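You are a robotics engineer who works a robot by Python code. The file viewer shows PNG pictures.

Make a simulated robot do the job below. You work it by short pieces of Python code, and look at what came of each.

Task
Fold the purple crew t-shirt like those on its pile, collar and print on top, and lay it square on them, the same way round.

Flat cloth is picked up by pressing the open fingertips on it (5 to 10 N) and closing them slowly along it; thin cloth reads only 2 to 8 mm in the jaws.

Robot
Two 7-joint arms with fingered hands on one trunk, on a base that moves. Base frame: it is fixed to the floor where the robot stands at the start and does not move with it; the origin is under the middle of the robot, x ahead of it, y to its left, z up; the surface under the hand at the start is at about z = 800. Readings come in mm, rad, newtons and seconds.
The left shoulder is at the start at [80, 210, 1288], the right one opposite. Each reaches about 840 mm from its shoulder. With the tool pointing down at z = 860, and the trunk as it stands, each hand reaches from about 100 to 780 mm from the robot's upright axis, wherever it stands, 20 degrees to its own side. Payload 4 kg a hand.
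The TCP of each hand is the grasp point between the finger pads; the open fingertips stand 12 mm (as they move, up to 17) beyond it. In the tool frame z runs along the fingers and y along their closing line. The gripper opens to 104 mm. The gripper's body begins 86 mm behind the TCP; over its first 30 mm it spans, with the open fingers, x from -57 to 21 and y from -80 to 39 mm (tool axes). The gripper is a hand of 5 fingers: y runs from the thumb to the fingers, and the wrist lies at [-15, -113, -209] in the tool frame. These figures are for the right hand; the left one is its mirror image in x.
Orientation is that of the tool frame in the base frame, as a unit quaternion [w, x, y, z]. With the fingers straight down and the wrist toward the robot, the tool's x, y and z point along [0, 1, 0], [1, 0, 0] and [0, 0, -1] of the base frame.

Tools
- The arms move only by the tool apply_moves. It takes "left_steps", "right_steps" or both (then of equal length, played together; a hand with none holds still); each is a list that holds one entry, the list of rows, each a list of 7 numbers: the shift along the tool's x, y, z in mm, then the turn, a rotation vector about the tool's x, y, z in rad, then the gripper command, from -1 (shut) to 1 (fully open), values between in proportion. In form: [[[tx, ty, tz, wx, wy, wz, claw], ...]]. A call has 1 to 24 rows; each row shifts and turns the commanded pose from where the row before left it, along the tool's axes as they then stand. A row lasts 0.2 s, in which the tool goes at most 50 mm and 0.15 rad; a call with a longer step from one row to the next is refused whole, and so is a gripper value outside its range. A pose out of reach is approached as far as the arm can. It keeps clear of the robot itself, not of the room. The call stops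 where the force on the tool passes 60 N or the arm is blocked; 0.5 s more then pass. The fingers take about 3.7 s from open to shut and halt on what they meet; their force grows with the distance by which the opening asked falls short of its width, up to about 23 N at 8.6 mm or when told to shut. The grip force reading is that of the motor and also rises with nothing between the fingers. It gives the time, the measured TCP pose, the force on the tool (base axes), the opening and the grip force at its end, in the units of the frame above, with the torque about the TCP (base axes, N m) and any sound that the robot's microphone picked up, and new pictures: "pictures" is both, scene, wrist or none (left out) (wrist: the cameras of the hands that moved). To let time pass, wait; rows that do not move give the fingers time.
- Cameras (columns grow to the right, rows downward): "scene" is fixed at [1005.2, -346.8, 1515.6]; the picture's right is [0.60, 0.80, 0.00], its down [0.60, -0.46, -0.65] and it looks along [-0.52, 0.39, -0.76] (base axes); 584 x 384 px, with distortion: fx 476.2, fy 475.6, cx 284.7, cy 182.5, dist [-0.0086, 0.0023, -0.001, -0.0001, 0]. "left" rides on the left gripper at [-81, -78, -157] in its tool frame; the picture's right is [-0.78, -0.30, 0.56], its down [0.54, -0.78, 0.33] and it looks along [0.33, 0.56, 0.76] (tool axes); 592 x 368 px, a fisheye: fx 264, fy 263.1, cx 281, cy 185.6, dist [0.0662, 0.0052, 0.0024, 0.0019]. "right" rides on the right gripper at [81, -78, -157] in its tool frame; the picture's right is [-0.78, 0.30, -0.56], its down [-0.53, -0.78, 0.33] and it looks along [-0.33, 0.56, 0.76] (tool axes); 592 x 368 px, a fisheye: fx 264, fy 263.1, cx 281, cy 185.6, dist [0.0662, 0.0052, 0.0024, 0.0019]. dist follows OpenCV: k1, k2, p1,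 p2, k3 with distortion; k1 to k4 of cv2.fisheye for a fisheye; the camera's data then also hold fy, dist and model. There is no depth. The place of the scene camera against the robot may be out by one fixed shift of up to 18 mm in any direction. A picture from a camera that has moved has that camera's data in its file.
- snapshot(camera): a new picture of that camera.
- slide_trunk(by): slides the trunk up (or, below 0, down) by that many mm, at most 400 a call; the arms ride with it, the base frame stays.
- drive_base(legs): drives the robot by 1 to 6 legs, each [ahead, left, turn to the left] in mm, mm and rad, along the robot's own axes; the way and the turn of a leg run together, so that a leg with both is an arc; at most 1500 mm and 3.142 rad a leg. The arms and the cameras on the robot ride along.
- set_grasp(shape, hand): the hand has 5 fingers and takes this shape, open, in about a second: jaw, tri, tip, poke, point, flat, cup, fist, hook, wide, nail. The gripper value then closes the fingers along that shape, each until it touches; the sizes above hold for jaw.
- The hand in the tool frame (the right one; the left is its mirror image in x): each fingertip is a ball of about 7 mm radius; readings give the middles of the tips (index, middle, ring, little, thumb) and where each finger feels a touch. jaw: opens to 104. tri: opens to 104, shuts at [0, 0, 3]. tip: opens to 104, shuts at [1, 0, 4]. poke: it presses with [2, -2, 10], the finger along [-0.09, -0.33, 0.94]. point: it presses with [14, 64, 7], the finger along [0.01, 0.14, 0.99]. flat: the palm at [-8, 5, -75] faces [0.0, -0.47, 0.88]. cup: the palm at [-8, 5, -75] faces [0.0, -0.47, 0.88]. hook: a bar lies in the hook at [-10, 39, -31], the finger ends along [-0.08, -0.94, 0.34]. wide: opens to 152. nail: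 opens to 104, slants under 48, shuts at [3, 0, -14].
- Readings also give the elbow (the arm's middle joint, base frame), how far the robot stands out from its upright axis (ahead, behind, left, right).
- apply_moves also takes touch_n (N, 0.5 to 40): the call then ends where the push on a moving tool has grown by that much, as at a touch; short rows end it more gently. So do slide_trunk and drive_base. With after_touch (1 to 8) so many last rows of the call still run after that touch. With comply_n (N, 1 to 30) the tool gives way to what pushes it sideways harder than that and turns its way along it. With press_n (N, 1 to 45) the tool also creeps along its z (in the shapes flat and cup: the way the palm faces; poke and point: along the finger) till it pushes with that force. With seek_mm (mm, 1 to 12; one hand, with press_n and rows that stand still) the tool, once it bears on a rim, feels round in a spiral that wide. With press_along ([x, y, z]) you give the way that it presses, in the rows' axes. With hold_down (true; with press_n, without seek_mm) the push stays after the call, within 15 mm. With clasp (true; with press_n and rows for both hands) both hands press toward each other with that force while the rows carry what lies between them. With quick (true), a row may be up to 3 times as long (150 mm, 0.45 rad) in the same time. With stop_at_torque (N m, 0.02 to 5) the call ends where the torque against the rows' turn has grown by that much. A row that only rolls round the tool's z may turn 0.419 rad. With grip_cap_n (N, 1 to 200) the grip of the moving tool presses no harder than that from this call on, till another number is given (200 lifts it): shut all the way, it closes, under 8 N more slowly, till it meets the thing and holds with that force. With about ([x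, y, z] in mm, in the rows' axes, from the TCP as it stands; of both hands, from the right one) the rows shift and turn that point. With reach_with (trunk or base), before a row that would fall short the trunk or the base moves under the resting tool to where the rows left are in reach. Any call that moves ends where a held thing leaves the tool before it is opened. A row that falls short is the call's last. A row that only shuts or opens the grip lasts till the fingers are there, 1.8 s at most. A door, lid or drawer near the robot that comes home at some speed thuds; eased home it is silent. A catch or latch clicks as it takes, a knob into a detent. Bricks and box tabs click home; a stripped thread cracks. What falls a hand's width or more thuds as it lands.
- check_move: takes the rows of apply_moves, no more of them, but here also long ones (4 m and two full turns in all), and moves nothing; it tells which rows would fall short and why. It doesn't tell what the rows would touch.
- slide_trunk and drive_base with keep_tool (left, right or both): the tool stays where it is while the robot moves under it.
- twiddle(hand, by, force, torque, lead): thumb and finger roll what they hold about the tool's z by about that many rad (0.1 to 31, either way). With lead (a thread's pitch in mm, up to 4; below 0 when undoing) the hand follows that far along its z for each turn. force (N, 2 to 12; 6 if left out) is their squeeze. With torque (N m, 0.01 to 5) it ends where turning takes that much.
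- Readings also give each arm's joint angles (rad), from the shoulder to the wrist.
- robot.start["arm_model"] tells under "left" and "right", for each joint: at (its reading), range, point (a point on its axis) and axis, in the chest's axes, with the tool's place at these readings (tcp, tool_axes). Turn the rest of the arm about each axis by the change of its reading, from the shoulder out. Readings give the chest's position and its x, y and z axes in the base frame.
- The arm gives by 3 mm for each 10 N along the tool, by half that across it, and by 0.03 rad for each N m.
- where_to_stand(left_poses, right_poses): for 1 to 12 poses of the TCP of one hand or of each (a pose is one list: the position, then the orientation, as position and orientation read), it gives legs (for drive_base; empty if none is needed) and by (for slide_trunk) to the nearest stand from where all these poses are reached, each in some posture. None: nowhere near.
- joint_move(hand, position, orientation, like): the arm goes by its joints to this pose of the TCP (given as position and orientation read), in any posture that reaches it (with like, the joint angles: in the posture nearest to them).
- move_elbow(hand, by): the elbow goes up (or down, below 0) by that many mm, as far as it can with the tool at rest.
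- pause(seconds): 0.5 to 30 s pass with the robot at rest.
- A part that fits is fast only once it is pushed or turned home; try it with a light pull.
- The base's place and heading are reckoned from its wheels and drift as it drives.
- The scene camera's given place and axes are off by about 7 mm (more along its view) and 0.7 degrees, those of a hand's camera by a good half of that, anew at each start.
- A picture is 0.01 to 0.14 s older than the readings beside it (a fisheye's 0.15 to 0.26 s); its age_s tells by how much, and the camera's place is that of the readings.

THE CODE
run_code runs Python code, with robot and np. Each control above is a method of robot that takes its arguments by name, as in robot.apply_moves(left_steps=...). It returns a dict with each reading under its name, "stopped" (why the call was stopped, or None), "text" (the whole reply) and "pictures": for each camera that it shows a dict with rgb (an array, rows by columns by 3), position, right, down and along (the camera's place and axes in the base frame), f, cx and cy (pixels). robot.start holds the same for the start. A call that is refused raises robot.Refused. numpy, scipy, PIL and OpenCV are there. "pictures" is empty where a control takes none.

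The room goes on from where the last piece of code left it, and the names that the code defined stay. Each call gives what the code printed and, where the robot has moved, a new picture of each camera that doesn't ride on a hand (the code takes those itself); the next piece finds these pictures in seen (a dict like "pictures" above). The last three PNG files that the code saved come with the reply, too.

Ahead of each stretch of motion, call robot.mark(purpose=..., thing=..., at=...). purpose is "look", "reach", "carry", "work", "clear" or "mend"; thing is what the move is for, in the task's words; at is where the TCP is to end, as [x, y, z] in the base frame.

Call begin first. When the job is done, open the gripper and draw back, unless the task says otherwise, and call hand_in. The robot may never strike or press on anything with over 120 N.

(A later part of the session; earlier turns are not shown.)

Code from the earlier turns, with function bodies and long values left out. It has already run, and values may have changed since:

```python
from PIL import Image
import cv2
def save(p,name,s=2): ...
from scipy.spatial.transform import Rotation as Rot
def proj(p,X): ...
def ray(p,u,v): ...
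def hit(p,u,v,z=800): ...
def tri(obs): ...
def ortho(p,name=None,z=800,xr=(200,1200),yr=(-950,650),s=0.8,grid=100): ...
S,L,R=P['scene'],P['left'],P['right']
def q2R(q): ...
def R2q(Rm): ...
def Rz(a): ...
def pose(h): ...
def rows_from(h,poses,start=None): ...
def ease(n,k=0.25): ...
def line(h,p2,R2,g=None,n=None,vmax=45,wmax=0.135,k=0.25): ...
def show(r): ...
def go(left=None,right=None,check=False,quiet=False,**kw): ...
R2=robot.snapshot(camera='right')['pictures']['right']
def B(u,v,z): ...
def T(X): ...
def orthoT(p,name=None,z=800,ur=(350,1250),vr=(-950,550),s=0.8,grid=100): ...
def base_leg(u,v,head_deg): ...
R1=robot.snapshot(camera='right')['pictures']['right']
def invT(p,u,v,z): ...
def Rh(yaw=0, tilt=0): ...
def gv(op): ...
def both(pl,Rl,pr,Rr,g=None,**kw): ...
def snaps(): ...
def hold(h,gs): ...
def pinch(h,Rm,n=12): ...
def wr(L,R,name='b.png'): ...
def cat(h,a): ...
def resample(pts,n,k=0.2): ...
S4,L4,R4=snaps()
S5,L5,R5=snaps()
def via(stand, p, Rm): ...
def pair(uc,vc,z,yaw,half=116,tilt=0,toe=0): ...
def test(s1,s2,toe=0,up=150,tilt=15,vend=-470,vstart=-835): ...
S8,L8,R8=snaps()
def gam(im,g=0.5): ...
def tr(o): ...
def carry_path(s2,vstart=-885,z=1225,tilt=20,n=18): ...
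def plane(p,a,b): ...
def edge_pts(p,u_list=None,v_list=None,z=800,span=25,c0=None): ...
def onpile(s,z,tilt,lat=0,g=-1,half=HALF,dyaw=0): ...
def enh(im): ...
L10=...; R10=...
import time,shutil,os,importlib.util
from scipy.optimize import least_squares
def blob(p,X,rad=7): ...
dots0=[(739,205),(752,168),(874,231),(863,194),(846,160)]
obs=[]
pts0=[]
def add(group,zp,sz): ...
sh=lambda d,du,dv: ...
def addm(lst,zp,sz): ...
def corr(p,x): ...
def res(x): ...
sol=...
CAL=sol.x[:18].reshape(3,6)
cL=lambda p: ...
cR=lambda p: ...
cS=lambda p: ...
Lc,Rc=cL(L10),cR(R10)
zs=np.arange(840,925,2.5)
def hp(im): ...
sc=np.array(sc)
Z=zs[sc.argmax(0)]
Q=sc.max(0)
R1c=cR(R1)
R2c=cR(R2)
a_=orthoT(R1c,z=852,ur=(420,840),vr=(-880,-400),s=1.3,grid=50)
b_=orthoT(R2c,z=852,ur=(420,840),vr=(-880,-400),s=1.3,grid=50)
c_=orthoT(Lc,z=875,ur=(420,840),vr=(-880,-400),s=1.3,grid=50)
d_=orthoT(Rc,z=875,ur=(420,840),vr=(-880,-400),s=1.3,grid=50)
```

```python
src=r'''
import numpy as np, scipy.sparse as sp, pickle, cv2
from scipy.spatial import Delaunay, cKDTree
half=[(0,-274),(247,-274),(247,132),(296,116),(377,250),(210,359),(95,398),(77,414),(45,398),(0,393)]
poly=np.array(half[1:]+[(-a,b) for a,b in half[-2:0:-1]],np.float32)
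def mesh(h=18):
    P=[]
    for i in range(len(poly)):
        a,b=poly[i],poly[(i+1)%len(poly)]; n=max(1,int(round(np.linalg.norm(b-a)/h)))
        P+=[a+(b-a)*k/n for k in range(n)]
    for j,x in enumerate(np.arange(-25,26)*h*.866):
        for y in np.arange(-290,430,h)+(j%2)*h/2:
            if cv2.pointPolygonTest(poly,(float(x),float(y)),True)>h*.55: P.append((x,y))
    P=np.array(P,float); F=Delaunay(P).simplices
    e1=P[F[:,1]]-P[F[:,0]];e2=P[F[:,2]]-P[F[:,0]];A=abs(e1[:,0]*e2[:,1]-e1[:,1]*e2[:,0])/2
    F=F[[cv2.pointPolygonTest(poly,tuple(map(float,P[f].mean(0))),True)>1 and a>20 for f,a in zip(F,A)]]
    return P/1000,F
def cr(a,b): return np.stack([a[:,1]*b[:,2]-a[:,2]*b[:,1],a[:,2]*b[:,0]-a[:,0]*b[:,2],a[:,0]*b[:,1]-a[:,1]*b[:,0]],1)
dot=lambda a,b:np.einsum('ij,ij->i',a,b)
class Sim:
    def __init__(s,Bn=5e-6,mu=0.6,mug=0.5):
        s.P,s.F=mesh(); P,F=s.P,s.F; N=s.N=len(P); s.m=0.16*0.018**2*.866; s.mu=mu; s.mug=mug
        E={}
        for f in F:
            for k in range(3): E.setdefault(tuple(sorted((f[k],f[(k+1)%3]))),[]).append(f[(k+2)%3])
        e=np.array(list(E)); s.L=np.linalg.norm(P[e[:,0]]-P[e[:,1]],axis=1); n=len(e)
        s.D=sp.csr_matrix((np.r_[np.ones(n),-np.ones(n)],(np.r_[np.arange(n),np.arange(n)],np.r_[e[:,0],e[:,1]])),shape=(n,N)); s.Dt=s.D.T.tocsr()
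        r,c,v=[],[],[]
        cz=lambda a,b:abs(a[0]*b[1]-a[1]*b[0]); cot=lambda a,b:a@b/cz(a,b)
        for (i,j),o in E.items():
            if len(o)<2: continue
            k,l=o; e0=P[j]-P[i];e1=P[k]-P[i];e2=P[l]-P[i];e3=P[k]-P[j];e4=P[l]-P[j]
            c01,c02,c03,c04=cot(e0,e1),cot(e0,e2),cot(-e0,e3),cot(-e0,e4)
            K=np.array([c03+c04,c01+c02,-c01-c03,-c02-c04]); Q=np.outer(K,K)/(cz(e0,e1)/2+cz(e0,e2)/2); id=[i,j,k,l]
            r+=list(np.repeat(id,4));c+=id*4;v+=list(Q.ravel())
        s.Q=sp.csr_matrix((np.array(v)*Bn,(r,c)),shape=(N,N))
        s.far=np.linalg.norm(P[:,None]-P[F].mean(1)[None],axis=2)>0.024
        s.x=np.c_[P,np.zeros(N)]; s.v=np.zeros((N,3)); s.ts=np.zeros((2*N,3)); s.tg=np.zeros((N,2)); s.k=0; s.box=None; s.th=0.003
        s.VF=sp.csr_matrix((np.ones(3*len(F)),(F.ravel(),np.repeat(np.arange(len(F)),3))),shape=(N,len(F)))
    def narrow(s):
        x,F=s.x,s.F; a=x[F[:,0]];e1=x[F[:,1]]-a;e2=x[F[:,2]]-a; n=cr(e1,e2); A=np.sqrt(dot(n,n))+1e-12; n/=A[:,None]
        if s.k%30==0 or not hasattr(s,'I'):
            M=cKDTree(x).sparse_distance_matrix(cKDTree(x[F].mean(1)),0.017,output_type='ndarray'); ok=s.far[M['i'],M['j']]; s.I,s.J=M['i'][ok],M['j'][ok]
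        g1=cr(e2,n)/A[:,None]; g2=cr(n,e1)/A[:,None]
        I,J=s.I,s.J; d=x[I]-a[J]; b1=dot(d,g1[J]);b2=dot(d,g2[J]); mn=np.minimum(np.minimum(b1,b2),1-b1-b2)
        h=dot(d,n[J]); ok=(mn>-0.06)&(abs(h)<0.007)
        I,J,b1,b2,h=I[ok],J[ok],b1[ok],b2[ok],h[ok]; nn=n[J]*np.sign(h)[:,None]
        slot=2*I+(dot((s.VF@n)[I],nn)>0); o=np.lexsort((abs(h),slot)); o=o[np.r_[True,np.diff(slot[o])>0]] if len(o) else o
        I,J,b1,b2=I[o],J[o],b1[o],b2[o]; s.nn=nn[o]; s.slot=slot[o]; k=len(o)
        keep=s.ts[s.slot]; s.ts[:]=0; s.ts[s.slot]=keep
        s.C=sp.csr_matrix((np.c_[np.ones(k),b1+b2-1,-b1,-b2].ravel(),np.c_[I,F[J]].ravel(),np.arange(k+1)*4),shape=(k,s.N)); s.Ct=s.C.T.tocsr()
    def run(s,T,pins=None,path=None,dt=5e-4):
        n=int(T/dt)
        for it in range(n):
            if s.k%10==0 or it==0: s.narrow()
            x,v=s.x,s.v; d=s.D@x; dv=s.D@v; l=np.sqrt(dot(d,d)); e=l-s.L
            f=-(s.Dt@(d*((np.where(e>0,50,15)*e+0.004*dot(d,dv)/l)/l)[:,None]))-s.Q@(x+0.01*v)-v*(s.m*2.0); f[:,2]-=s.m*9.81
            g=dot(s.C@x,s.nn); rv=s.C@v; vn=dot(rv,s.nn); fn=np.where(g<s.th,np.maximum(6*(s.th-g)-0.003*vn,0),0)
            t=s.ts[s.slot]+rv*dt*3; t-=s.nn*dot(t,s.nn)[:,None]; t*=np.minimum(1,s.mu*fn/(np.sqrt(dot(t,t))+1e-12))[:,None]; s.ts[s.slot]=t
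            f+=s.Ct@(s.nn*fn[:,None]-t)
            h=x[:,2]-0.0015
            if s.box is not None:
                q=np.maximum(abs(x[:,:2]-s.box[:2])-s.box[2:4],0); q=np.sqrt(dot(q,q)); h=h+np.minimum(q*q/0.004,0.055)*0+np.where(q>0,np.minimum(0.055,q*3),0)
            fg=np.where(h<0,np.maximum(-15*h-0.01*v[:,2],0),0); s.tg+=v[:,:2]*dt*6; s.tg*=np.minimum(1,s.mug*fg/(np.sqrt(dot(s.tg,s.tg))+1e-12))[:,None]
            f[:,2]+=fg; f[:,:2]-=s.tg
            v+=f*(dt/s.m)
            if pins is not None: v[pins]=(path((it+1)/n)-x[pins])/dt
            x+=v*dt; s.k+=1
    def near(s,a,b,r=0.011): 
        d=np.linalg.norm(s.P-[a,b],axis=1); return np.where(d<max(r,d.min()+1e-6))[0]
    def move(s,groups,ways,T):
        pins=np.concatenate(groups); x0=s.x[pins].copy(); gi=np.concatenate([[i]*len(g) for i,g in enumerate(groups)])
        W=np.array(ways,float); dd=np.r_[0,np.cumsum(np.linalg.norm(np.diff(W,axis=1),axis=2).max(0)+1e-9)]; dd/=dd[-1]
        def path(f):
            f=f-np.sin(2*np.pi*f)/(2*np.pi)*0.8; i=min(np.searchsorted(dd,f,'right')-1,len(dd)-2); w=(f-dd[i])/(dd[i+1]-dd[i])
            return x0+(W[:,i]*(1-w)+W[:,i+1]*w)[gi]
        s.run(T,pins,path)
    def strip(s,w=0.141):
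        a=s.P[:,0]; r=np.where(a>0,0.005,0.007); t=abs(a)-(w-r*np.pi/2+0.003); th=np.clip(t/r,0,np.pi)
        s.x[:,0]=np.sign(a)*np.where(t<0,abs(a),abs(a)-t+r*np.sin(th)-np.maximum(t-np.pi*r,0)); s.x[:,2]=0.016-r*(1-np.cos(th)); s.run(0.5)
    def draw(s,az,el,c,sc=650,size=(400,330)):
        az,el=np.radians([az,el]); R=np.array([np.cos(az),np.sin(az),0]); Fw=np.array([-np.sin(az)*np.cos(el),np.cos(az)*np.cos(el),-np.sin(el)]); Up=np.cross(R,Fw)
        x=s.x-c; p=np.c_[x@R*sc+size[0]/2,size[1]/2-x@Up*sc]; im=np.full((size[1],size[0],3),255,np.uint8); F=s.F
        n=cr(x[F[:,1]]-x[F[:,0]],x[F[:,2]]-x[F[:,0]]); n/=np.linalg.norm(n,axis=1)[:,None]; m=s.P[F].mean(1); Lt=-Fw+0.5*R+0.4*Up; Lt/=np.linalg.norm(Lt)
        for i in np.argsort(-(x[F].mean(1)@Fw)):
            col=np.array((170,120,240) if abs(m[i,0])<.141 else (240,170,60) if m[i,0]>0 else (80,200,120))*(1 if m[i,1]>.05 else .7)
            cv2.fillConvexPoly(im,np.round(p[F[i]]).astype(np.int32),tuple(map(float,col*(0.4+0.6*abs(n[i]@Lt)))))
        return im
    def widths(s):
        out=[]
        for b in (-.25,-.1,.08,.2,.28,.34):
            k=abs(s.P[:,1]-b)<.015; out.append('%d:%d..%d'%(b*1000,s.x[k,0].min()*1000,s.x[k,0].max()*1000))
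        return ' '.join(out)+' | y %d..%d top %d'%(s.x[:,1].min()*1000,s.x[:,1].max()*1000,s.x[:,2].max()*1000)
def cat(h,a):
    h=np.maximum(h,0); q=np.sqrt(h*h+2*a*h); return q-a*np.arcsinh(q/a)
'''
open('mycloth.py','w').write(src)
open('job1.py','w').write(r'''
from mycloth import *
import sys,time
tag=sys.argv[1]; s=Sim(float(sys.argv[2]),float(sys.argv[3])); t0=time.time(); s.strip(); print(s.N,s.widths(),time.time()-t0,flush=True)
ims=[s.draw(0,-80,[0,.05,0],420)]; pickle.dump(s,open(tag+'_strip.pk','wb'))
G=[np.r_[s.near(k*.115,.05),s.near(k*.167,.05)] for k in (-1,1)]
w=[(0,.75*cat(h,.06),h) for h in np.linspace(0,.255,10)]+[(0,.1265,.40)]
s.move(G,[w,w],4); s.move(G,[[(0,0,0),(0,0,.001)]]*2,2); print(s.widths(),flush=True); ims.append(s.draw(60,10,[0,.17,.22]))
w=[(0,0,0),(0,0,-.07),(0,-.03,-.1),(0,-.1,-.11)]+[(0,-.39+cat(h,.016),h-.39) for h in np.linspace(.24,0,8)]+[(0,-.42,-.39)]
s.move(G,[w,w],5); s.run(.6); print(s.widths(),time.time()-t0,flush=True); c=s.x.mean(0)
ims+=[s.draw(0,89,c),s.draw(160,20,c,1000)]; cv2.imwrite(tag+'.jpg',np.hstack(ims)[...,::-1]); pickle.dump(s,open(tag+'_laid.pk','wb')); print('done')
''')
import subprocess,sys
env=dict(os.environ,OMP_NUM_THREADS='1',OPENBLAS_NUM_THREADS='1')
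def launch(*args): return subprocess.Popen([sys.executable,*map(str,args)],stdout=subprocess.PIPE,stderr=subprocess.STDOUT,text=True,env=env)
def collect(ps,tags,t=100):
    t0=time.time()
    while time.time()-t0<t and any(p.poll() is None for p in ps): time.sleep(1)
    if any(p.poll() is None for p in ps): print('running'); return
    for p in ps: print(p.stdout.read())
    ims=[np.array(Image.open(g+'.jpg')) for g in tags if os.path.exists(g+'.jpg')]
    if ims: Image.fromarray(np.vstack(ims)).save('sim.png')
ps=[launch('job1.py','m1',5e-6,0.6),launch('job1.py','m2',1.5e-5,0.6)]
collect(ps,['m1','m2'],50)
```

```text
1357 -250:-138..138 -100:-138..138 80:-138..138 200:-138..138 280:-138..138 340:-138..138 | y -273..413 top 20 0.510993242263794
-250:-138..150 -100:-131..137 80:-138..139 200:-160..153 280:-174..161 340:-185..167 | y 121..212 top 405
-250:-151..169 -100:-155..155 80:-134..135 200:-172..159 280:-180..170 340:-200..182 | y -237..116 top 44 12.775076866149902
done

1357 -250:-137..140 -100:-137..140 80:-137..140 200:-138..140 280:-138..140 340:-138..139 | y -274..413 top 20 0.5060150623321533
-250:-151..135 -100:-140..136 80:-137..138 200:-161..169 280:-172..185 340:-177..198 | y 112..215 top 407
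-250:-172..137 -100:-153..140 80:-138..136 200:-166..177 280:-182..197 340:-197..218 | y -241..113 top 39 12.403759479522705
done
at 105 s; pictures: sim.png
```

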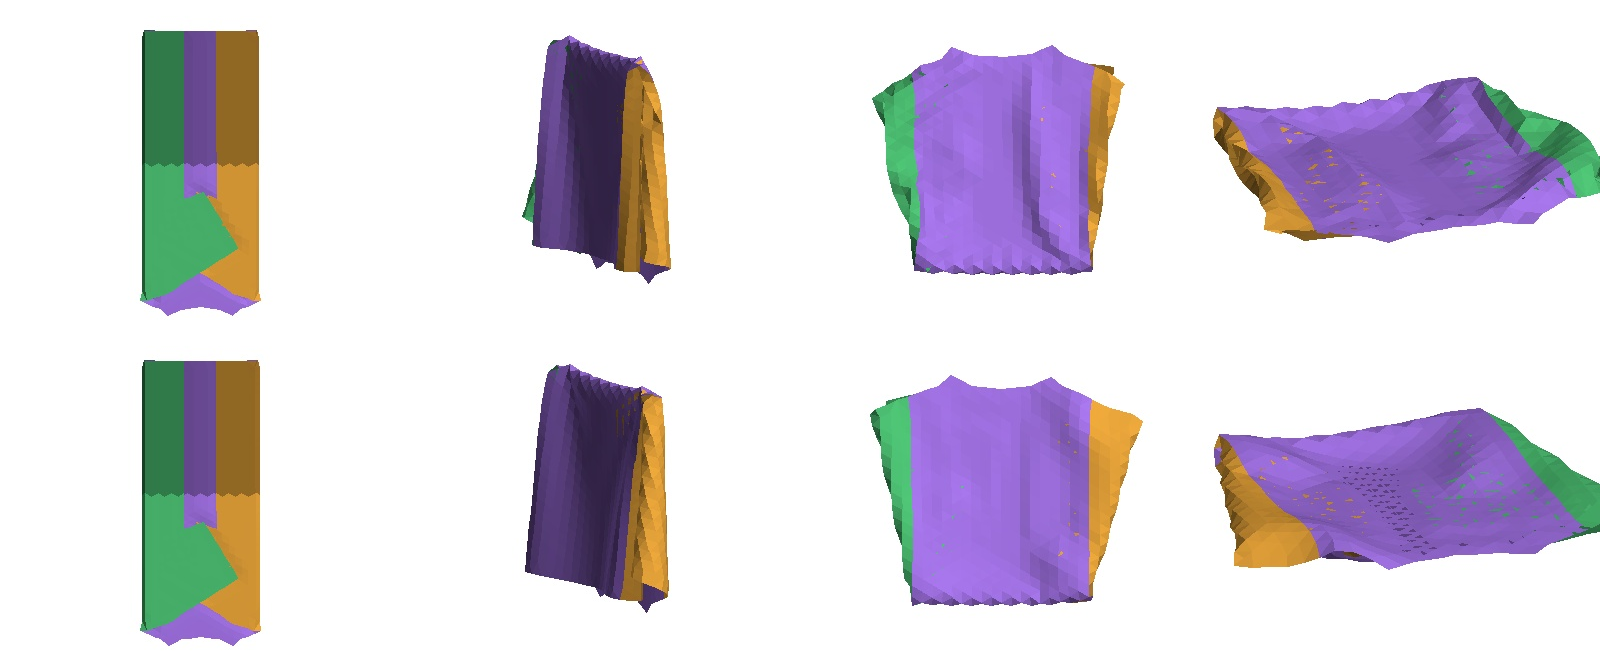

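```python
ps=[launch('job1.py','m3',2e-6,0.6),launch('job1.py','m4',3e-6,1.0)]
collect(ps,[],50)
open('job2.py','w').write(r'''
from mycloth import *
import sys
base,tag,mode,lat=sys.argv[1],sys.argv[2],sys.argv[3],float(sys.argv[4])
s=pickle.load(open(base+'_laid.pk','rb')); y0=s.x[:,1].min(); ims=[s.draw(0,89,[0,y0+.18,0],650,(320,270))]
G=[]
for k in (-1,1):
    if mode.startswith('bag'):
        g=s.near(k*lat,.365); c=s.x[g].mean(0); d=np.linalg.norm(s.x[:,:2]-c[:2],axis=1)
        m=(s.P[:,1]<0); ii=np.where(m&(d<max(.013,d[m].min()+.004)))[0]; G.append(np.r_[g,ii])
    else: G.append(s.near(k*lat,.398-.34*max(lat-.095,0)-.012))
c=s.x[np.concatenate(G)].mean(0); Rr=c[1]-y0
dx=[k*lat-s.x[g,0].mean() for k,g in zip((-1,1),G)]
def W(w): return [[(dx[i]*1.0*min(1,j)+k*q,y,z) for j,(q,y,z) in enumerate(w)] for i,k in enumerate((-1,1))]
if mode=='bag':
    up=[(0,0,0)]+[(0,-Rr*(1-np.cos(t))*.95,Rr*np.sin(t)*.95) for t in np.radians(np.linspace(10,90,9))]+[(0,-Rr,Rr+.04)]
    dn=[(0,0,0),(0,0,-.045)]+[(0,Rr-(cat(h,.03)),h-Rr-.04) for h in np.linspace(Rr-.04,0.0,8)]
else:
    a1=float(mode[4:]); ts=np.radians(np.linspace(8,a1,10)); up=[(0,0,0)]+[(0,-Rr*(1-np.cos(t)*.93),Rr*np.sin(t)*.93) for t in ts]
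    dn=[(0,y-up[-1][1],z-up[-1][2]) for q,y,z in up[::-1]]
s.move(G,W(up),3.5); dx=[0,0]; s.move(G,W([(0,0,0),(0,0,.001)]),1.5); print(tag,'up ',s.widths())
ims.append(s.draw(170,10,[0,y0,.18],650,(320,270)))
s.move(G,W(dn),3); s.run(.6); print(tag,'end',s.widths()); c=s.x.mean(0)
ims+=[s.draw(0,89,c,650,(320,270)),s.draw(170,20,c,800,(320,270))]; cv2.imwrite(tag+'.jpg',np.hstack(ims)[...,::-1])
''')
ps=[launch('job2.py','m3','t1','bag',0.085),launch('job2.py','m3','t2','bag',0.11),launch('job2.py','m3','t3','open90',0.135),launch('job2.py','m3','t4','open90',0.10)]
collect(ps,['t1','t2','t3','t4'],60)
```

```text
1357 -250:-138..135 -100:-138..135 80:-138..135 200:-138..136 280:-138..136 340:-138..136 | y -273..413 top 20 0.5784668922424316
-250:-137..163 -100:-129..144 80:-138..138 200:-151..152 280:-164..157 340:-175..161 | y 119..228 top 405
-250:-150..146 -100:-152..162 80:-136..132 200:-164..153 280:-186..152 340:-196..148 | y -237..113 top 62 13.282214403152466
done

1357 -250:-138..136 -100:-138..136 80:-138..136 200:-138..136 280:-138..137 340:-138..137 | y -273..413 top 20 0.604262113571167
-250:-147..141 -100:-136..131 80:-140..138 200:-152..152 280:-156..164 340:-161..170 | y 119..217 top 405
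-250:-149..155 -100:-154..156 80:-135..131 200:-155..158 280:-165..169 340:-166..184 | y -237..113 top 43 13.453861474990845
done

t1 up  -250:-103..152 -100:-120..148 80:-120..136 200:-164..153 280:-140..153 340:-111..164 | y -295..-172 top 373
t1 end -250:-96..129 -100:-130..155 80:-129..135 200:-162..153 280:-152..130 340:-140..123 | y -230..100 top 62

t2 up  -250:-128..147 -100:-137..153 80:-131..136 200:-156..172 280:-158..166 340:-145..157 | y -285..-182 top 364
t2 end -250:-135..148 -100:-142..145 80:-128..136 200:-166..170 280:-171..166 340:-155..162 | y -237..107 top 62

t3 up  -250:-149..155 -100:-149..157 80:-133..138 200:-182..162 280:-161..179 340:-146..160 | y -285..83 top 322
t3 end -250:-147..156 -100:-154..161 80:-124..134 200:-194..181 280:-201..201 340:-194..175 | y -233..97 top 57

t4 up  -250:-152..142 -100:-150..155 80:-135..135 200:-131..122 280:-120..116 340:-104..107 | y -275..83 top 337
t4 end -250:-152..136 -100:-151..158 80:-133..130 200:-142..141 280:-128..130 340:-113..118 | y -234..113 top 46
at 105 s; pictures: sim.png
```

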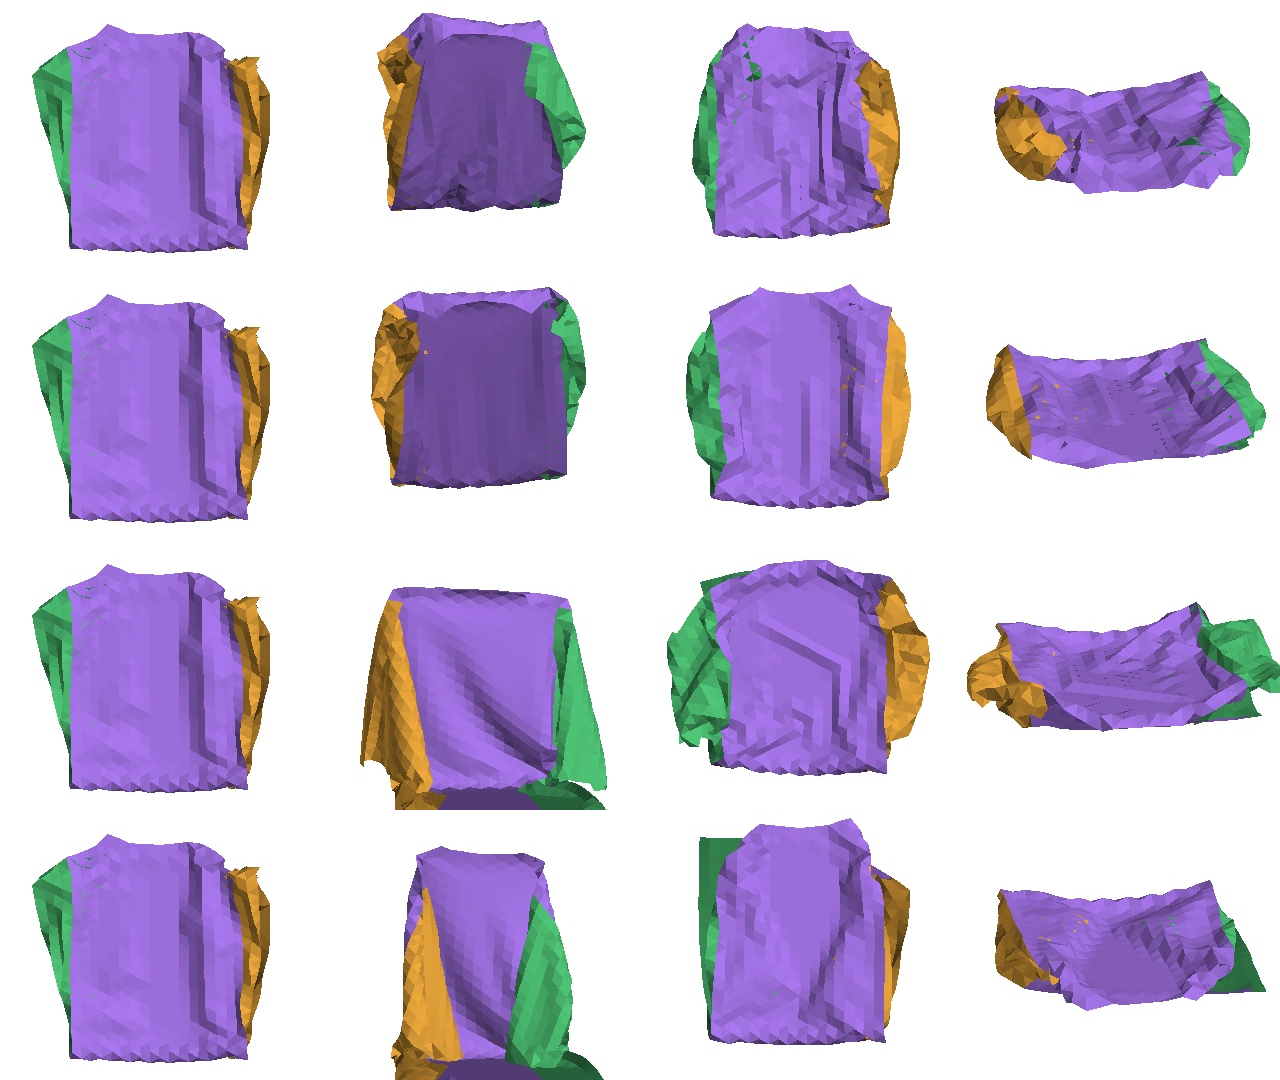

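```python
t=open('mycloth.py').read().replace('np.where(e>0,50,15)','np.where(e>0,50,35)'); open('mycloth.py','w').write(t)
ps=[launch('job1.py','m5',6e-6,1.0),launch('job1.py','m6',1e-5,1.2)]
collect(ps,[],50)
open('job3.py','w').write(r'''
from mycloth import *
import sys
base,tag,lat,T=sys.argv[1],sys.argv[2],float(sys.argv[3]),float(sys.argv[4])
s=pickle.load(open(base+'_strip.pk','rb')); s.x[:,2]=.022-s.x[:,2]; s.x[:,0]*=-1; s.v[:]=0; s.ts[:]=0; s.tg[:]=0; del s.I; s.run(.5)
G=[]
for k in (-1,1):
    d=np.linalg.norm(s.x[:,:2]-[k*lat,.352],axis=1); G.append(np.where(d<.013)[0])
print([np.round(s.P[g]*1000).tolist() for g in G])
Rr=.302; ts=np.radians(np.linspace(0,178,19)); w=[(0,-Rr*(1-np.cos(t)),Rr*np.sin(t)*.8) for t in ts]
i=12; s.move(G,[w[:i+1]]*2,T*.6) if T>5 else None
if T>5:
    im0=s.draw(190,5,[0,0,.13],650,(320,270)); s.move(G,[np.array(w[i:])-w[i]]*2,T*.4)
else: s.move(G,[w]*2,T); im0=s.draw(190,5,[0,0,.13],650,(320,270))
s.run(.6); print(tag,s.widths()); c=s.x.mean(0)
cv2.imwrite(tag+'.jpg',np.hstack([im0,s.draw(180,89,c,650,(320,270)),s.draw(0,-89,c,650,(320,270)),s.draw(-10,20,c,800,(320,270))])[...,::-1])
''')
ps=[launch('job2.py','m5','t1','open90',0.10),launch('job2.py','m5','t2','open90',0.118),launch('job3.py','m5','t3',0.11,6),launch('job3.py','m5','t4',0.11,2.5)]
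collect(ps,['t1','t2','t3','t4'],60)
```

```text
1357 -250:-138..138 -100:-138..138 80:-138..138 200:-138..138 280:-138..138 340:-138..138 | y -274..413 top 20 0.5374183654785156
-250:-145..145 -100:-135..141 80:-139..129 200:-154..156 280:-162..175 340:-167..188 | y 120..224 top 405
-250:-156..151 -100:-154..141 80:-130..130 200:-156..167 280:-168..179 340:-179..190 | y -237..119 top 50 12.685525894165039
done

1357 -250:-137..140 -100:-137..140 80:-138..139 200:-138..139 280:-138..139 340:-138..139 | y -274..413 top 20 0.5167677402496338
-250:-154..140 -100:-142..138 80:-138..137 200:-159..161 280:-169..174 340:-175..183 | y 118..218 top 406
-250:-164..131 -100:-157..142 80:-135..135 200:-155..164 280:-163..175 340:-172..186 | y -240..118 top 48 12.215372323989868
done

t1 up  -250:-156..155 -100:-152..141 80:-136..138 200:-133..151 280:-118..126 340:-105..106 | y -266..87 top 331
t1 end -250:-156..155 -100:-151..141 80:-137..130 200:-136..154 280:-117..145 340:-108..134 | y -243..108 top 60

t2 up  -250:-156..154 -100:-152..142 80:-136..136 200:-140..154 280:-157..137 340:-135..123 | y -255..84 top 334
t2 end -250:-156..155 -100:-151..141 80:-131..126 200:-148..165 280:-169..141 340:-170..136 | y -239..110 top 60

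[[[109.0, 340.0], [109.0, 358.0], [171.0, 340.0], [171.0, 358.0], [187.0, 349.0]], [[-187.0, 349.0], [-171.0, 340.0], [-171.0, 358.0], [-109.0, 340.0], [-109.0, 358.0]]]
t3 -250:-139..139 -100:-139..140 80:-139..140 200:-135..139 280:-132..138 340:-125..129 | y -281..29 top 45

[[[109.0, 340.0], [109.0, 358.0], [171.0, 340.0], [171.0, 358.0], [187.0, 349.0]], [[-187.0, 349.0], [-171.0, 340.0], [-171.0, 358.0], [-109.0, 340.0], [-109.0, 358.0]]]
t4 -250:-138..139 -100:-139..139 80:-138..139 200:-150..141 280:-141..137 340:-111..129 | y -272..27 top 39
at 105 s; pictures: sim.png
```

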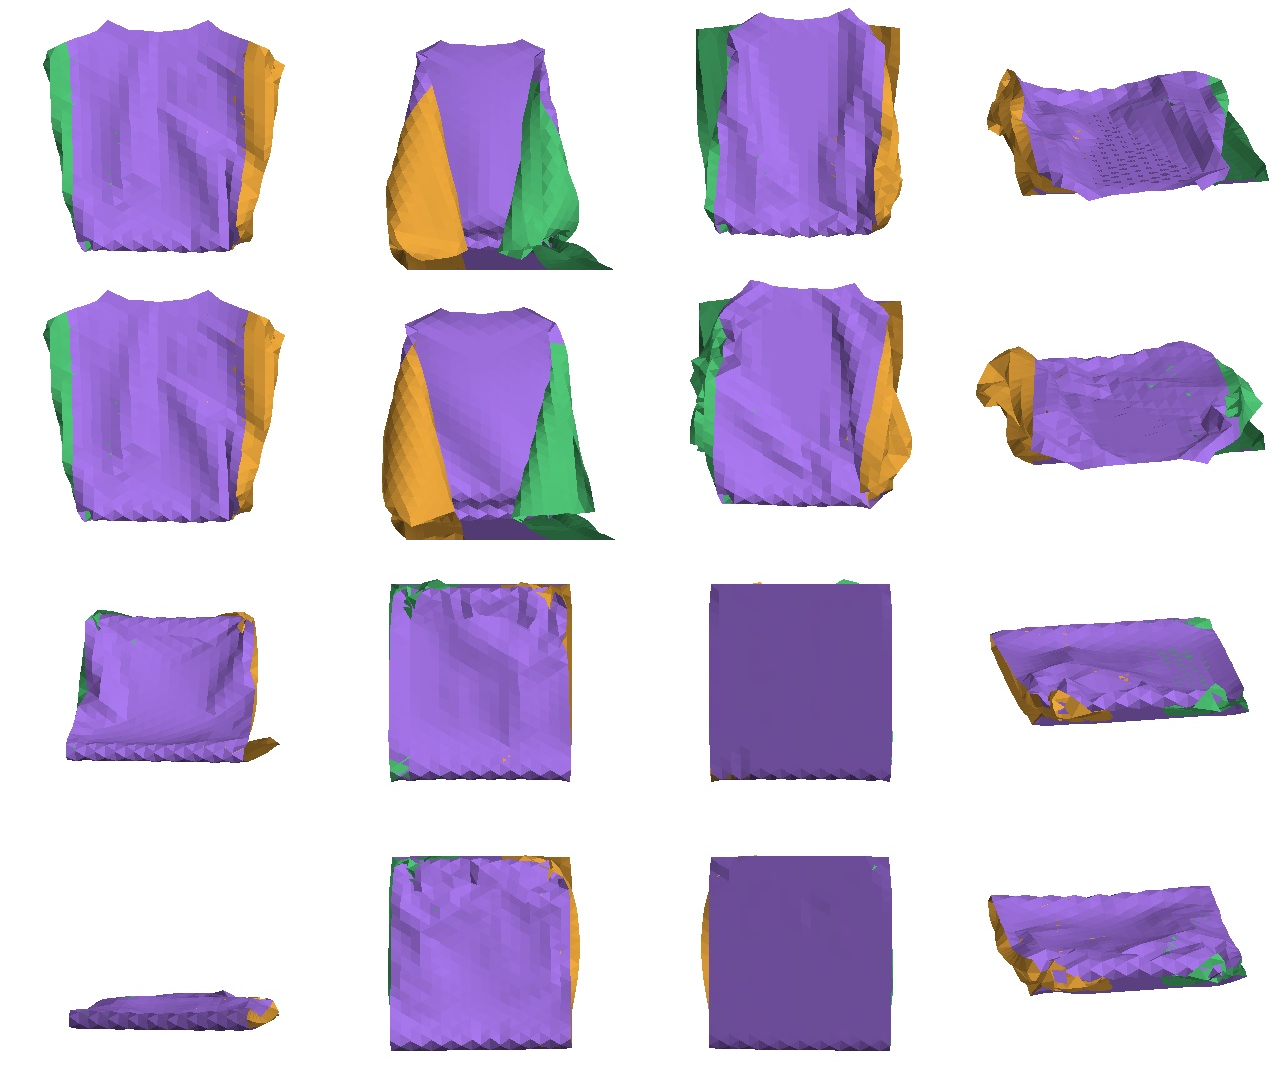

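```python
t=open('mycloth.py').read()
t=t.replace("r,c,v=[],[],[]","r,c,v=[],[],[]; HW=[];HE=[]")
t=t.replace("r+=list(np.repeat(id,4));c+=id*4;v+=list(Q.ravel())","r+=[len(HW)]*4;c+=id;v+=list(K); HW.append(1/(cz(e0,e1)/2+cz(e0,e2)/2)); HE.append(np.linalg.norm(e0))")
t=t.replace("s.Q=sp.csr_matrix((np.array(v)*Bn,(r,c)),shape=(N,N))","s.K=sp.csr_matrix((v,(r,c)),shape=(len(HW),N)); s.Kt=s.K.T.tocsr(); s.HW=np.array(HW)*Bn; s.HE=np.array(HE)")
t=t.replace("-s.Q@(x+0.01*v)","-s.bend(x,v)")
t=t.replace("    def narrow(s):","""    def bend(s,x,v):
        h=s.K@(x+0.004*v)
        if s.k%5==0 or not hasattr(s,'fac'):
            th=2*np.arcsin(np.clip(np.sqrt(dot(h,h))/(2*s.HE),1e-4,.999)); s.fac=(np.minimum(th/np.sin(th),3.5)*s.HW)[:,None]
        return s.Kt@(h*s.fac)
    def narrow(s):""")
t=t.replace("def mesh(h=18)","def mesh(h=15)").replace("0.16*0.018**2","0.2*0.015**2").replace("np.arange(-25,26)","np.arange(-31,32)").replace("a>20 for","a>14 for").replace(">0.024",">0.020").replace("0.017,output","0.015,output")
t=t.replace("def move(s,groups,ways,T):","def move(s,groups,ways,T,rot=None):").replace("return x0+(W[:,i]*(1-w)+W[:,i+1]*w)[gi]","""y=x0
            if rot is not None:
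                from scipy.spatial.transform import Rotation as Ro
                y=x0.copy()
                for j in range(len(groups)):
                    m=gi==j; c=x0[m].mean(0); y[m]=c+(x0[m]-c)@Ro.from_rotvec(np.array(rot[j])*f).as_matrix().T
            return y+(W[:,i]*(1-w)+W[:,i+1]*w)[gi]""")
open('mycloth.py','w').write(t)
ps=[launch('job1.py','n1',4e-6,0.8),launch('job1.py','n2',9e-6,1.0)]
collect(ps,['n1','n2'],90)
```

```text
1898 -250:-142..142 -100:-142..142 80:-142..142 200:-142..142 280:-142..142 340:-141..141 | y -274..413 top 16 0.8334684371948242
-250:-145..151 -100:-138..145 80:-167..140 200:-174..159 280:-152..172 340:-147..180 | y 113..219 top 408
-250:-163..165 -100:-149..154 80:-171..140 200:-182..172 280:-152..191 340:-148..205 | y -249..117 top 46 18.23400044441223
done

1898 -250:-140..140 -100:-140..140 80:-140..140 200:-140..140 280:-140..140 340:-139..140 | y -274..413 top 16 0.7606005668640137
-250:-156..151 -100:-148..145 80:-144..144 200:-168..171 280:-183..187 340:-195..200 | y 114..211 top 412
-250:-168..175 -100:-155..155 80:-146..141 200:-177..181 280:-190..204 340:-199..223 | y -252..116 top 48 16.921852588653564
done
at 105 s; pictures: sim.png
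```

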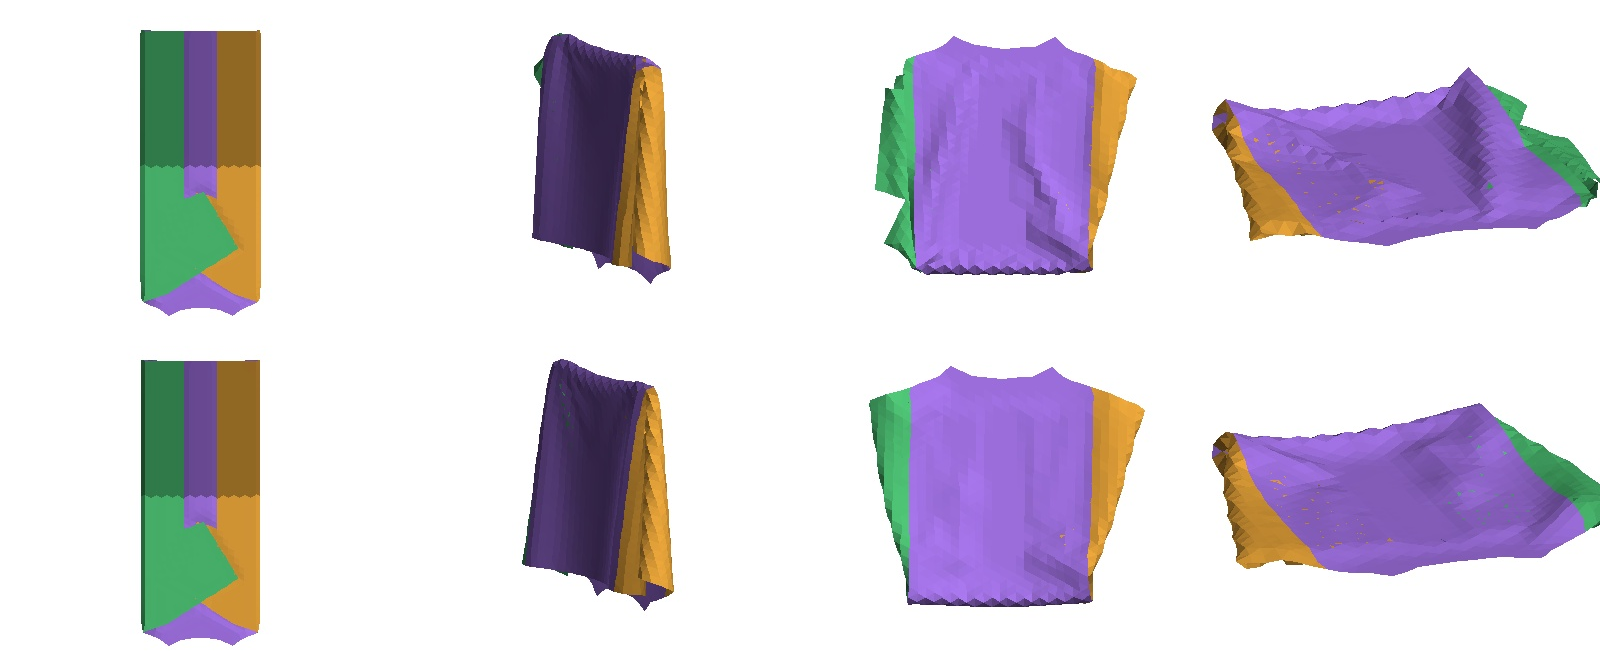

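```python
open('job4.py','w').write(r'''
from mycloth import *
import sys
base,tag=sys.argv[1:3]; lat,a1,sq,low=map(float,sys.argv[3:7]); SZ=(300,250)
s=pickle.load(open(base+'_laid.pk','rb')); y0=s.x[:,1].min()
eb=lambda a:.398-.34*max(a-.095,0)-.012
G=[np.unique(np.r_[s.near(k*(lat-.007),eb(lat-.007),.009),s.near(k*(lat+.007),eb(lat+.007),.009)]) for k in (-1,1)]
c=s.x[np.concatenate(G)].mean(0); Rr=c[1]-y0
def W(w): return [[(k*q,y,z) for q,y,z in w] for k in (-1,1)]
ts=np.radians(np.linspace(8,a1,10)); up=[(0,0,0)]+[(0,-Rr*(1-np.cos(t)*.93),Rr*np.sin(t)*.97) for t in ts]
s.move(G,W(up),3,[(1.2,0,0)]*2); s.move(G,W([(0,0,0),(0,0,.001)]),1.0)
ims=[s.draw(180,10,[0,y0,.17],620,SZ),s.draw(90,5,[0,y0+.1,.17],620,SZ)]
dn=[]
for t in np.radians(np.linspace(a1,0,14)):
    r=.97-low*np.sin(2*min(t,np.pi/2))
    dn.append((-sq*np.sin(np.pi*(t/np.radians(a1))**.6),-Rr*(1-np.cos(t)*(r+.03*(t<.3)))-up[-1][1],Rr*np.sin(t)*r-up[-1][2]))
dn=np.array(dn); dn-=dn[0]; dn[-1]=[0,-up[-1][1]+.01,-up[-1][2]+.005]
s.move(G,W(dn),3); s.run(.7); print(tag,sys.argv[3:],s.widths(),'z95',round(np.percentile(s.x[:,2],95)*1000)); c=s.x.mean(0)
ims+=[s.draw(0,89,c,620,SZ),s.draw(170,20,c,750,SZ)]; cv2.imwrite(tag+'.jpg',np.hstack(ims)[...,::-1])
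''')
V=globals()['V']
runs=[('n2',.105,95,0,.05),('n2',.120,95,0,.05),('n2',.120,120,0,.05),('n2',.125,100,.06,.05),('n2',.135,100,.07,.05)]
ps=[launch('job4.py',r_[0],'t%d'%i,*r_[1:]) for i,r_ in enumerate(runs)]
collect(ps,['t%d'%i for i in range(len(runs))],110)
```

```text
t0 ['0.105', '95', '0', '0.05'] -250:-181..175 -100:-155..156 80:-152..162 200:-171..182 280:-169..170 340:-162..154 | y -252..119 top 63 z95 36

t1 ['0.12', '95', '0', '0.05'] -250:-179..174 -100:-158..156 80:-161..158 200:-160..179 280:-148..162 340:-138..149 | y -252..116 top 62 z95 35

t2 ['0.12', '120', '0', '0.05'] -250:-180..173 -100:-158..155 80:-160..131 200:-196..163 280:-197..147 340:-190..134 | y -254..116 top 73 z95 40

t3 ['0.125', '100', '0.06', '0.05'] -250:-178..174 -100:-156..156 80:-148..151 200:-136..159 280:-127..148 340:-124..139 | y -253..117 top 53 z95 31

t4 ['0.135', '100', '0.07', '0.05'] -250:-180..174 -100:-158..155 80:-148..153 200:-166..161 280:-171..152 340:-132..144 | y -252..87 top 66 z95 36
at 105 s; pictures: sim.png
```

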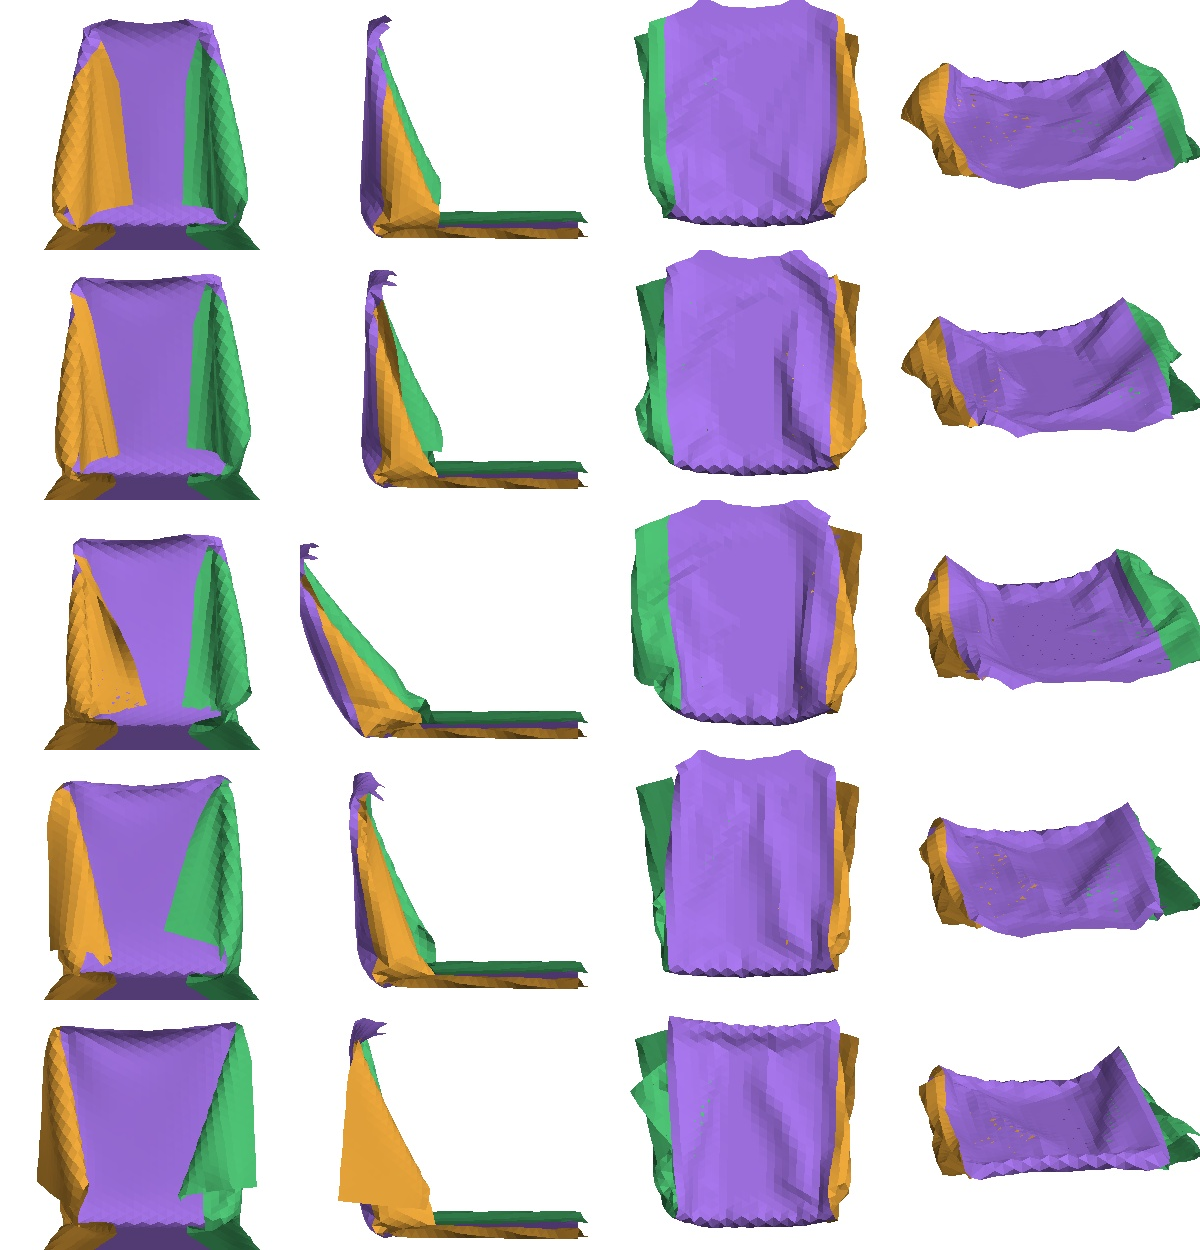

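```python
open('job5.py','w').write(r'''
from mycloth import *
import sys
base,tag=sys.argv[1:3]; lat,dep,dw=map(float,sys.argv[3:6]); SZ=(300,250)
s=pickle.load(open(base+'_laid.pk','rb')); y0=np.percentile(s.x[:,1],1); w0=s.widths()
G=[np.where(np.linalg.norm(s.x[:,:2]-[k*lat,y0+dep],axis=1)<.012)[0] for k in (-1,1)]
print(tag,[(int((abs(s.P[g,0])>.141).sum()),len(g)) for g in G])
z0=s.x[np.concatenate(G),2].mean()
w=[(0,.85*cat(h,.02),h) for h in np.linspace(0,.33,10)]+[(0,.27,.39)]
s.move(G,[w,w],3.5,[(-1.3,0,0)]*2); s.move(G,[[(0,0,0),(0,0,.001)]]*2,dw); print('  hang',s.widths())
ims=[s.draw(180,5,[0,y0+.28,.23],580,SZ),s.draw(90,5,[0,y0+.28,.23],580,SZ)]
w=[(0,0,0),(0,0,-.07),(0,-.03,-.1),(0,-.1,-.11)]+[(0,-.39+cat(h,.016),h-.39) for h in np.linspace(.24,0,8)]+[(0,-.42,-.39)]
s.move(G,[w,w],4.5,[(.3,0,0)]*2); s.run(.6); print(' ',sys.argv[3:],s.widths(),'z95',round(np.percentile(s.x[:,2],95)*1000)); c=s.x.mean(0)
ims+=[s.draw(0,89,c,620,SZ),s.draw(170,20,c,750,SZ)]; cv2.imwrite(tag+'.jpg',np.hstack(ims)[...,::-1])
''')
ps=[launch('job1.py','n3',6.5e-6,1.3)]; collect(ps,[],60)
runs=[('n2',.06,.03,1.5),('n2',.08,.03,1.5),('n3',.06,.03,1.5),('n3',.08,.03,1.5)]
ps=[launch('job5.py',r_[0],'t%d'%i,*r_[1:]) for i,r_ in enumerate(runs)]
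collect(ps,['t%d'%i for i in range(len(runs))],90)
```

```text
1898 -250:-141..141 -100:-140..141 80:-140..141 200:-141..141 280:-141..141 340:-140..140 | y -274..413 top 16 0.7950389385223389
-250:-154..155 -100:-147..148 80:-142..141 200:-163..163 280:-177..176 340:-185..184 | y 114..215 top 411
-250:-149..166 -100:-155..154 80:-141..140 200:-169..169 280:-181..187 340:-190..201 | y -251..116 top 44 17.806159257888794
done

t0 [(0, 5), (0, 5)]
  hang -250:-80..69 -100:-83..71 80:-126..125 200:-112..126 280:-101..104 340:-91..86 | y -25..156 top 426
  ['0.06', '0.03', '1.5'] -250:-101..97 -100:-99..74 80:-116..128 200:-143..132 280:-153..114 340:-158..93 | y -397..-28 top 46 z95 38

t1 [(1, 6), (0, 5)]
  hang -250:-136..95 -100:-124..106 80:-143..140 200:-151..152 280:-157..159 340:-160..162 | y -1..136 top 430
  ['0.08', '0.03', '1.5'] -250:-147..109 -100:-127..98 80:-147..158 200:-166..183 280:-165..192 340:-199..194 | y -398..-21 top 45 z95 37

t2 [(0, 5), (0, 5)]
  hang -250:-96..79 -100:-86..75 80:-128..127 200:-124..120 280:-118..119 340:-112..111 | y -20..146 top 421
  ['0.06', '0.03', '1.5'] -250:-115..89 -100:-86..79 80:-132..125 200:-166..127 280:-151..121 340:-124..102 | y -393..-32 top 51 z95 40

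t3 [(1, 6), (3, 8)]
  hang -250:-124..131 -100:-138..138 80:-139..129 200:-156..135 280:-162..137 340:-166..138 | y -18..127 top 434
  ['0.08', '0.03', '1.5'] -250:-127..136 -100:-144..150 80:-141..148 200:-174..177 280:-189..193 340:-197..205 | y -397..-21 top 54 z95 30
at 105 s; pictures: sim.png
```

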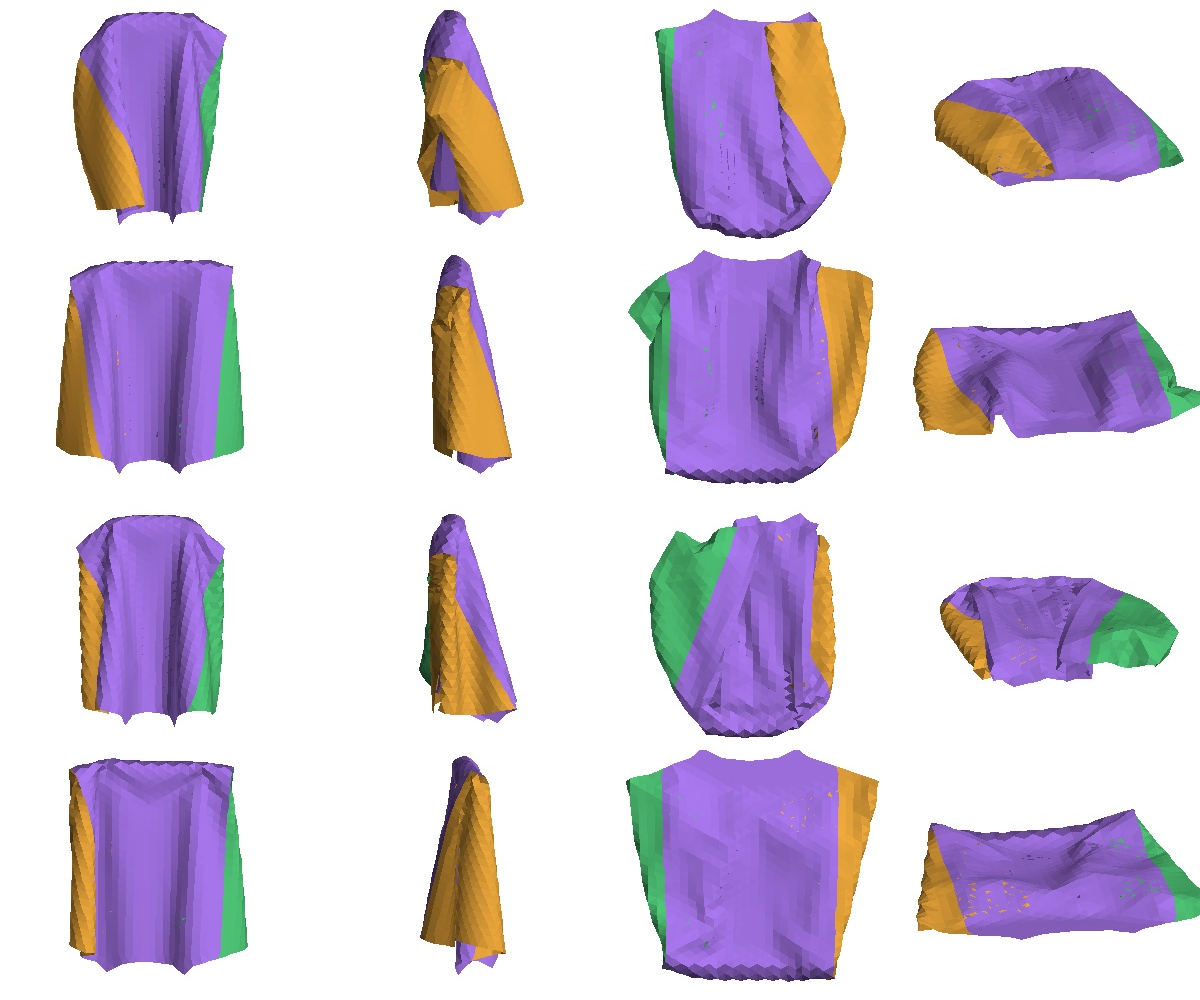

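```python
open('job6.py','w').write(r'''
from mycloth import *
import sys
base,tag=sys.argv[1:3]; lat=float(sys.argv[3]); sa,sb=float(sys.argv[4]),float(sys.argv[5]); SZ=(300,330)
s=pickle.load(open(base+'_laid.pk','rb')); ims=[]
g1=s.near(lat,.398-.34*(lat-.095)-.012,.011); p1=s.x[g1].mean(0); y0=s.x[:,1].min(); Rr=p1[1]-y0
w=[(0,-Rr*(1-np.cos(t)*.93),Rr*np.sin(t)*.9) for t in np.radians(np.linspace(0,140,12))]; w[0]=(0,0,0)
s.move([g1],[w],3); s.move([g1],[[(0,0,0),(0,0,.001)]],.5); ims.append(s.draw(0,80,[0,y0,0],380,SZ))
c=s.x[s.near(.135,-.255,.005)].mean(0); g2=np.where((np.linalg.norm(s.x[:,:2]-c[:2],axis=1)<.012)&(s.P[:,1]<0))[0]
p1=s.x[g1].mean(0);p2=s.x[g2].mean(0); D=s.P[g1,1].mean()-s.P[g2,1].mean()
A=np.array([.14,p2[1]-D,0]);Bq=np.array([.14,p2[1],0])
def W(pts,A,p): return [(0,0,0)]+[tuple(A+np.array([x,0,z])-p) for x,z in pts]
pts=[(-.1,.3),(-.35,.5),(-.48,.56)]
s.move([g1,g2],[W(pts,A,p1),W(pts,Bq,p2)],3.5); s.move([g1,g2],[[(0,0,0),(0,0,.001)]]*2,1); ims.append(s.draw(-70,10,[-.34,A[1]+.3,.28],420,SZ))
w=[(0,0,0)]+[(.48-cat(h,.03)*1.02,0,h-.56) for h in np.linspace(.5,.015,12)]+[(.52,0,-.545)]
s.move([g1,g2],[w,w],5); s.run(.6); c=s.x.mean(0); ims.append(s.draw(0,89,c,400,SZ)); print(tag,'laid',s.widths())
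cx=s.x[s.near(0,.05,.03),0].mean(); fx=cx-.141
G=[s.near(-sa,sb,.011),s.near(-.228,-.255,.011)]; ws=[]
for g in G:
    r=fx-s.x[g,0].mean(); ws.append([(r*(1-np.cos(t))+.004*t/np.pi,0,r*np.sin(t)*.7+.012*t/np.pi) for t in np.linspace(0,np.pi,13)])
s.move(G,ws,4); s.run(.6); s.x[:,0]-=cx; c=s.x.mean(0); ims.append(s.draw(0,89,c,400,SZ)); print(tag,'strip',s.widths())
pickle.dump(s,open(tag+'_fd.pk','wb')); cv2.imwrite(tag+'.jpg',np.hstack(ims)[...,::-1])
''')
runs=[('n3',.125,.345,.25),('n2',.135,.315,.275),('n3',.135,.29,.29)]
ps=[launch('job6.py',r_[0],'t%d'%i,*r_[1:]) for i,r_ in enumerate(runs)]
collect(ps,['t%d'%i for i in range(len(runs))],110)
```

```text
t0 laid -250:-198..216 -100:-183..192 80:-154..159 200:-270..169 280:-272..173 340:-184..178 | y -636..65 top 31
t0 strip -250:-133..147 -100:-137..123 80:-133..92 200:-133..104 280:-133..106 340:-129..110 | y -636..65 top 30

t1 laid -250:-200..220 -100:-199..202 80:-197..170 200:-300..189 280:-298..193 340:-207..191 | y -625..62 top 32
t1 strip -250:-131..171 -100:-131..153 80:-129..121 200:-129..140 280:-129..144 340:-129..142 | y -625..62 top 32

t2 laid -250:-205..211 -100:-196..193 80:-180..164 200:-298..175 280:-254..175 340:-223..172 | y -631..59 top 25
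t2 strip -250:-136..176 -100:-148..157 80:-138..128 200:-136..140 280:-131..140 340:-122..137 | y -631..59 top 35
at 105 s; pictures: sim.png
```

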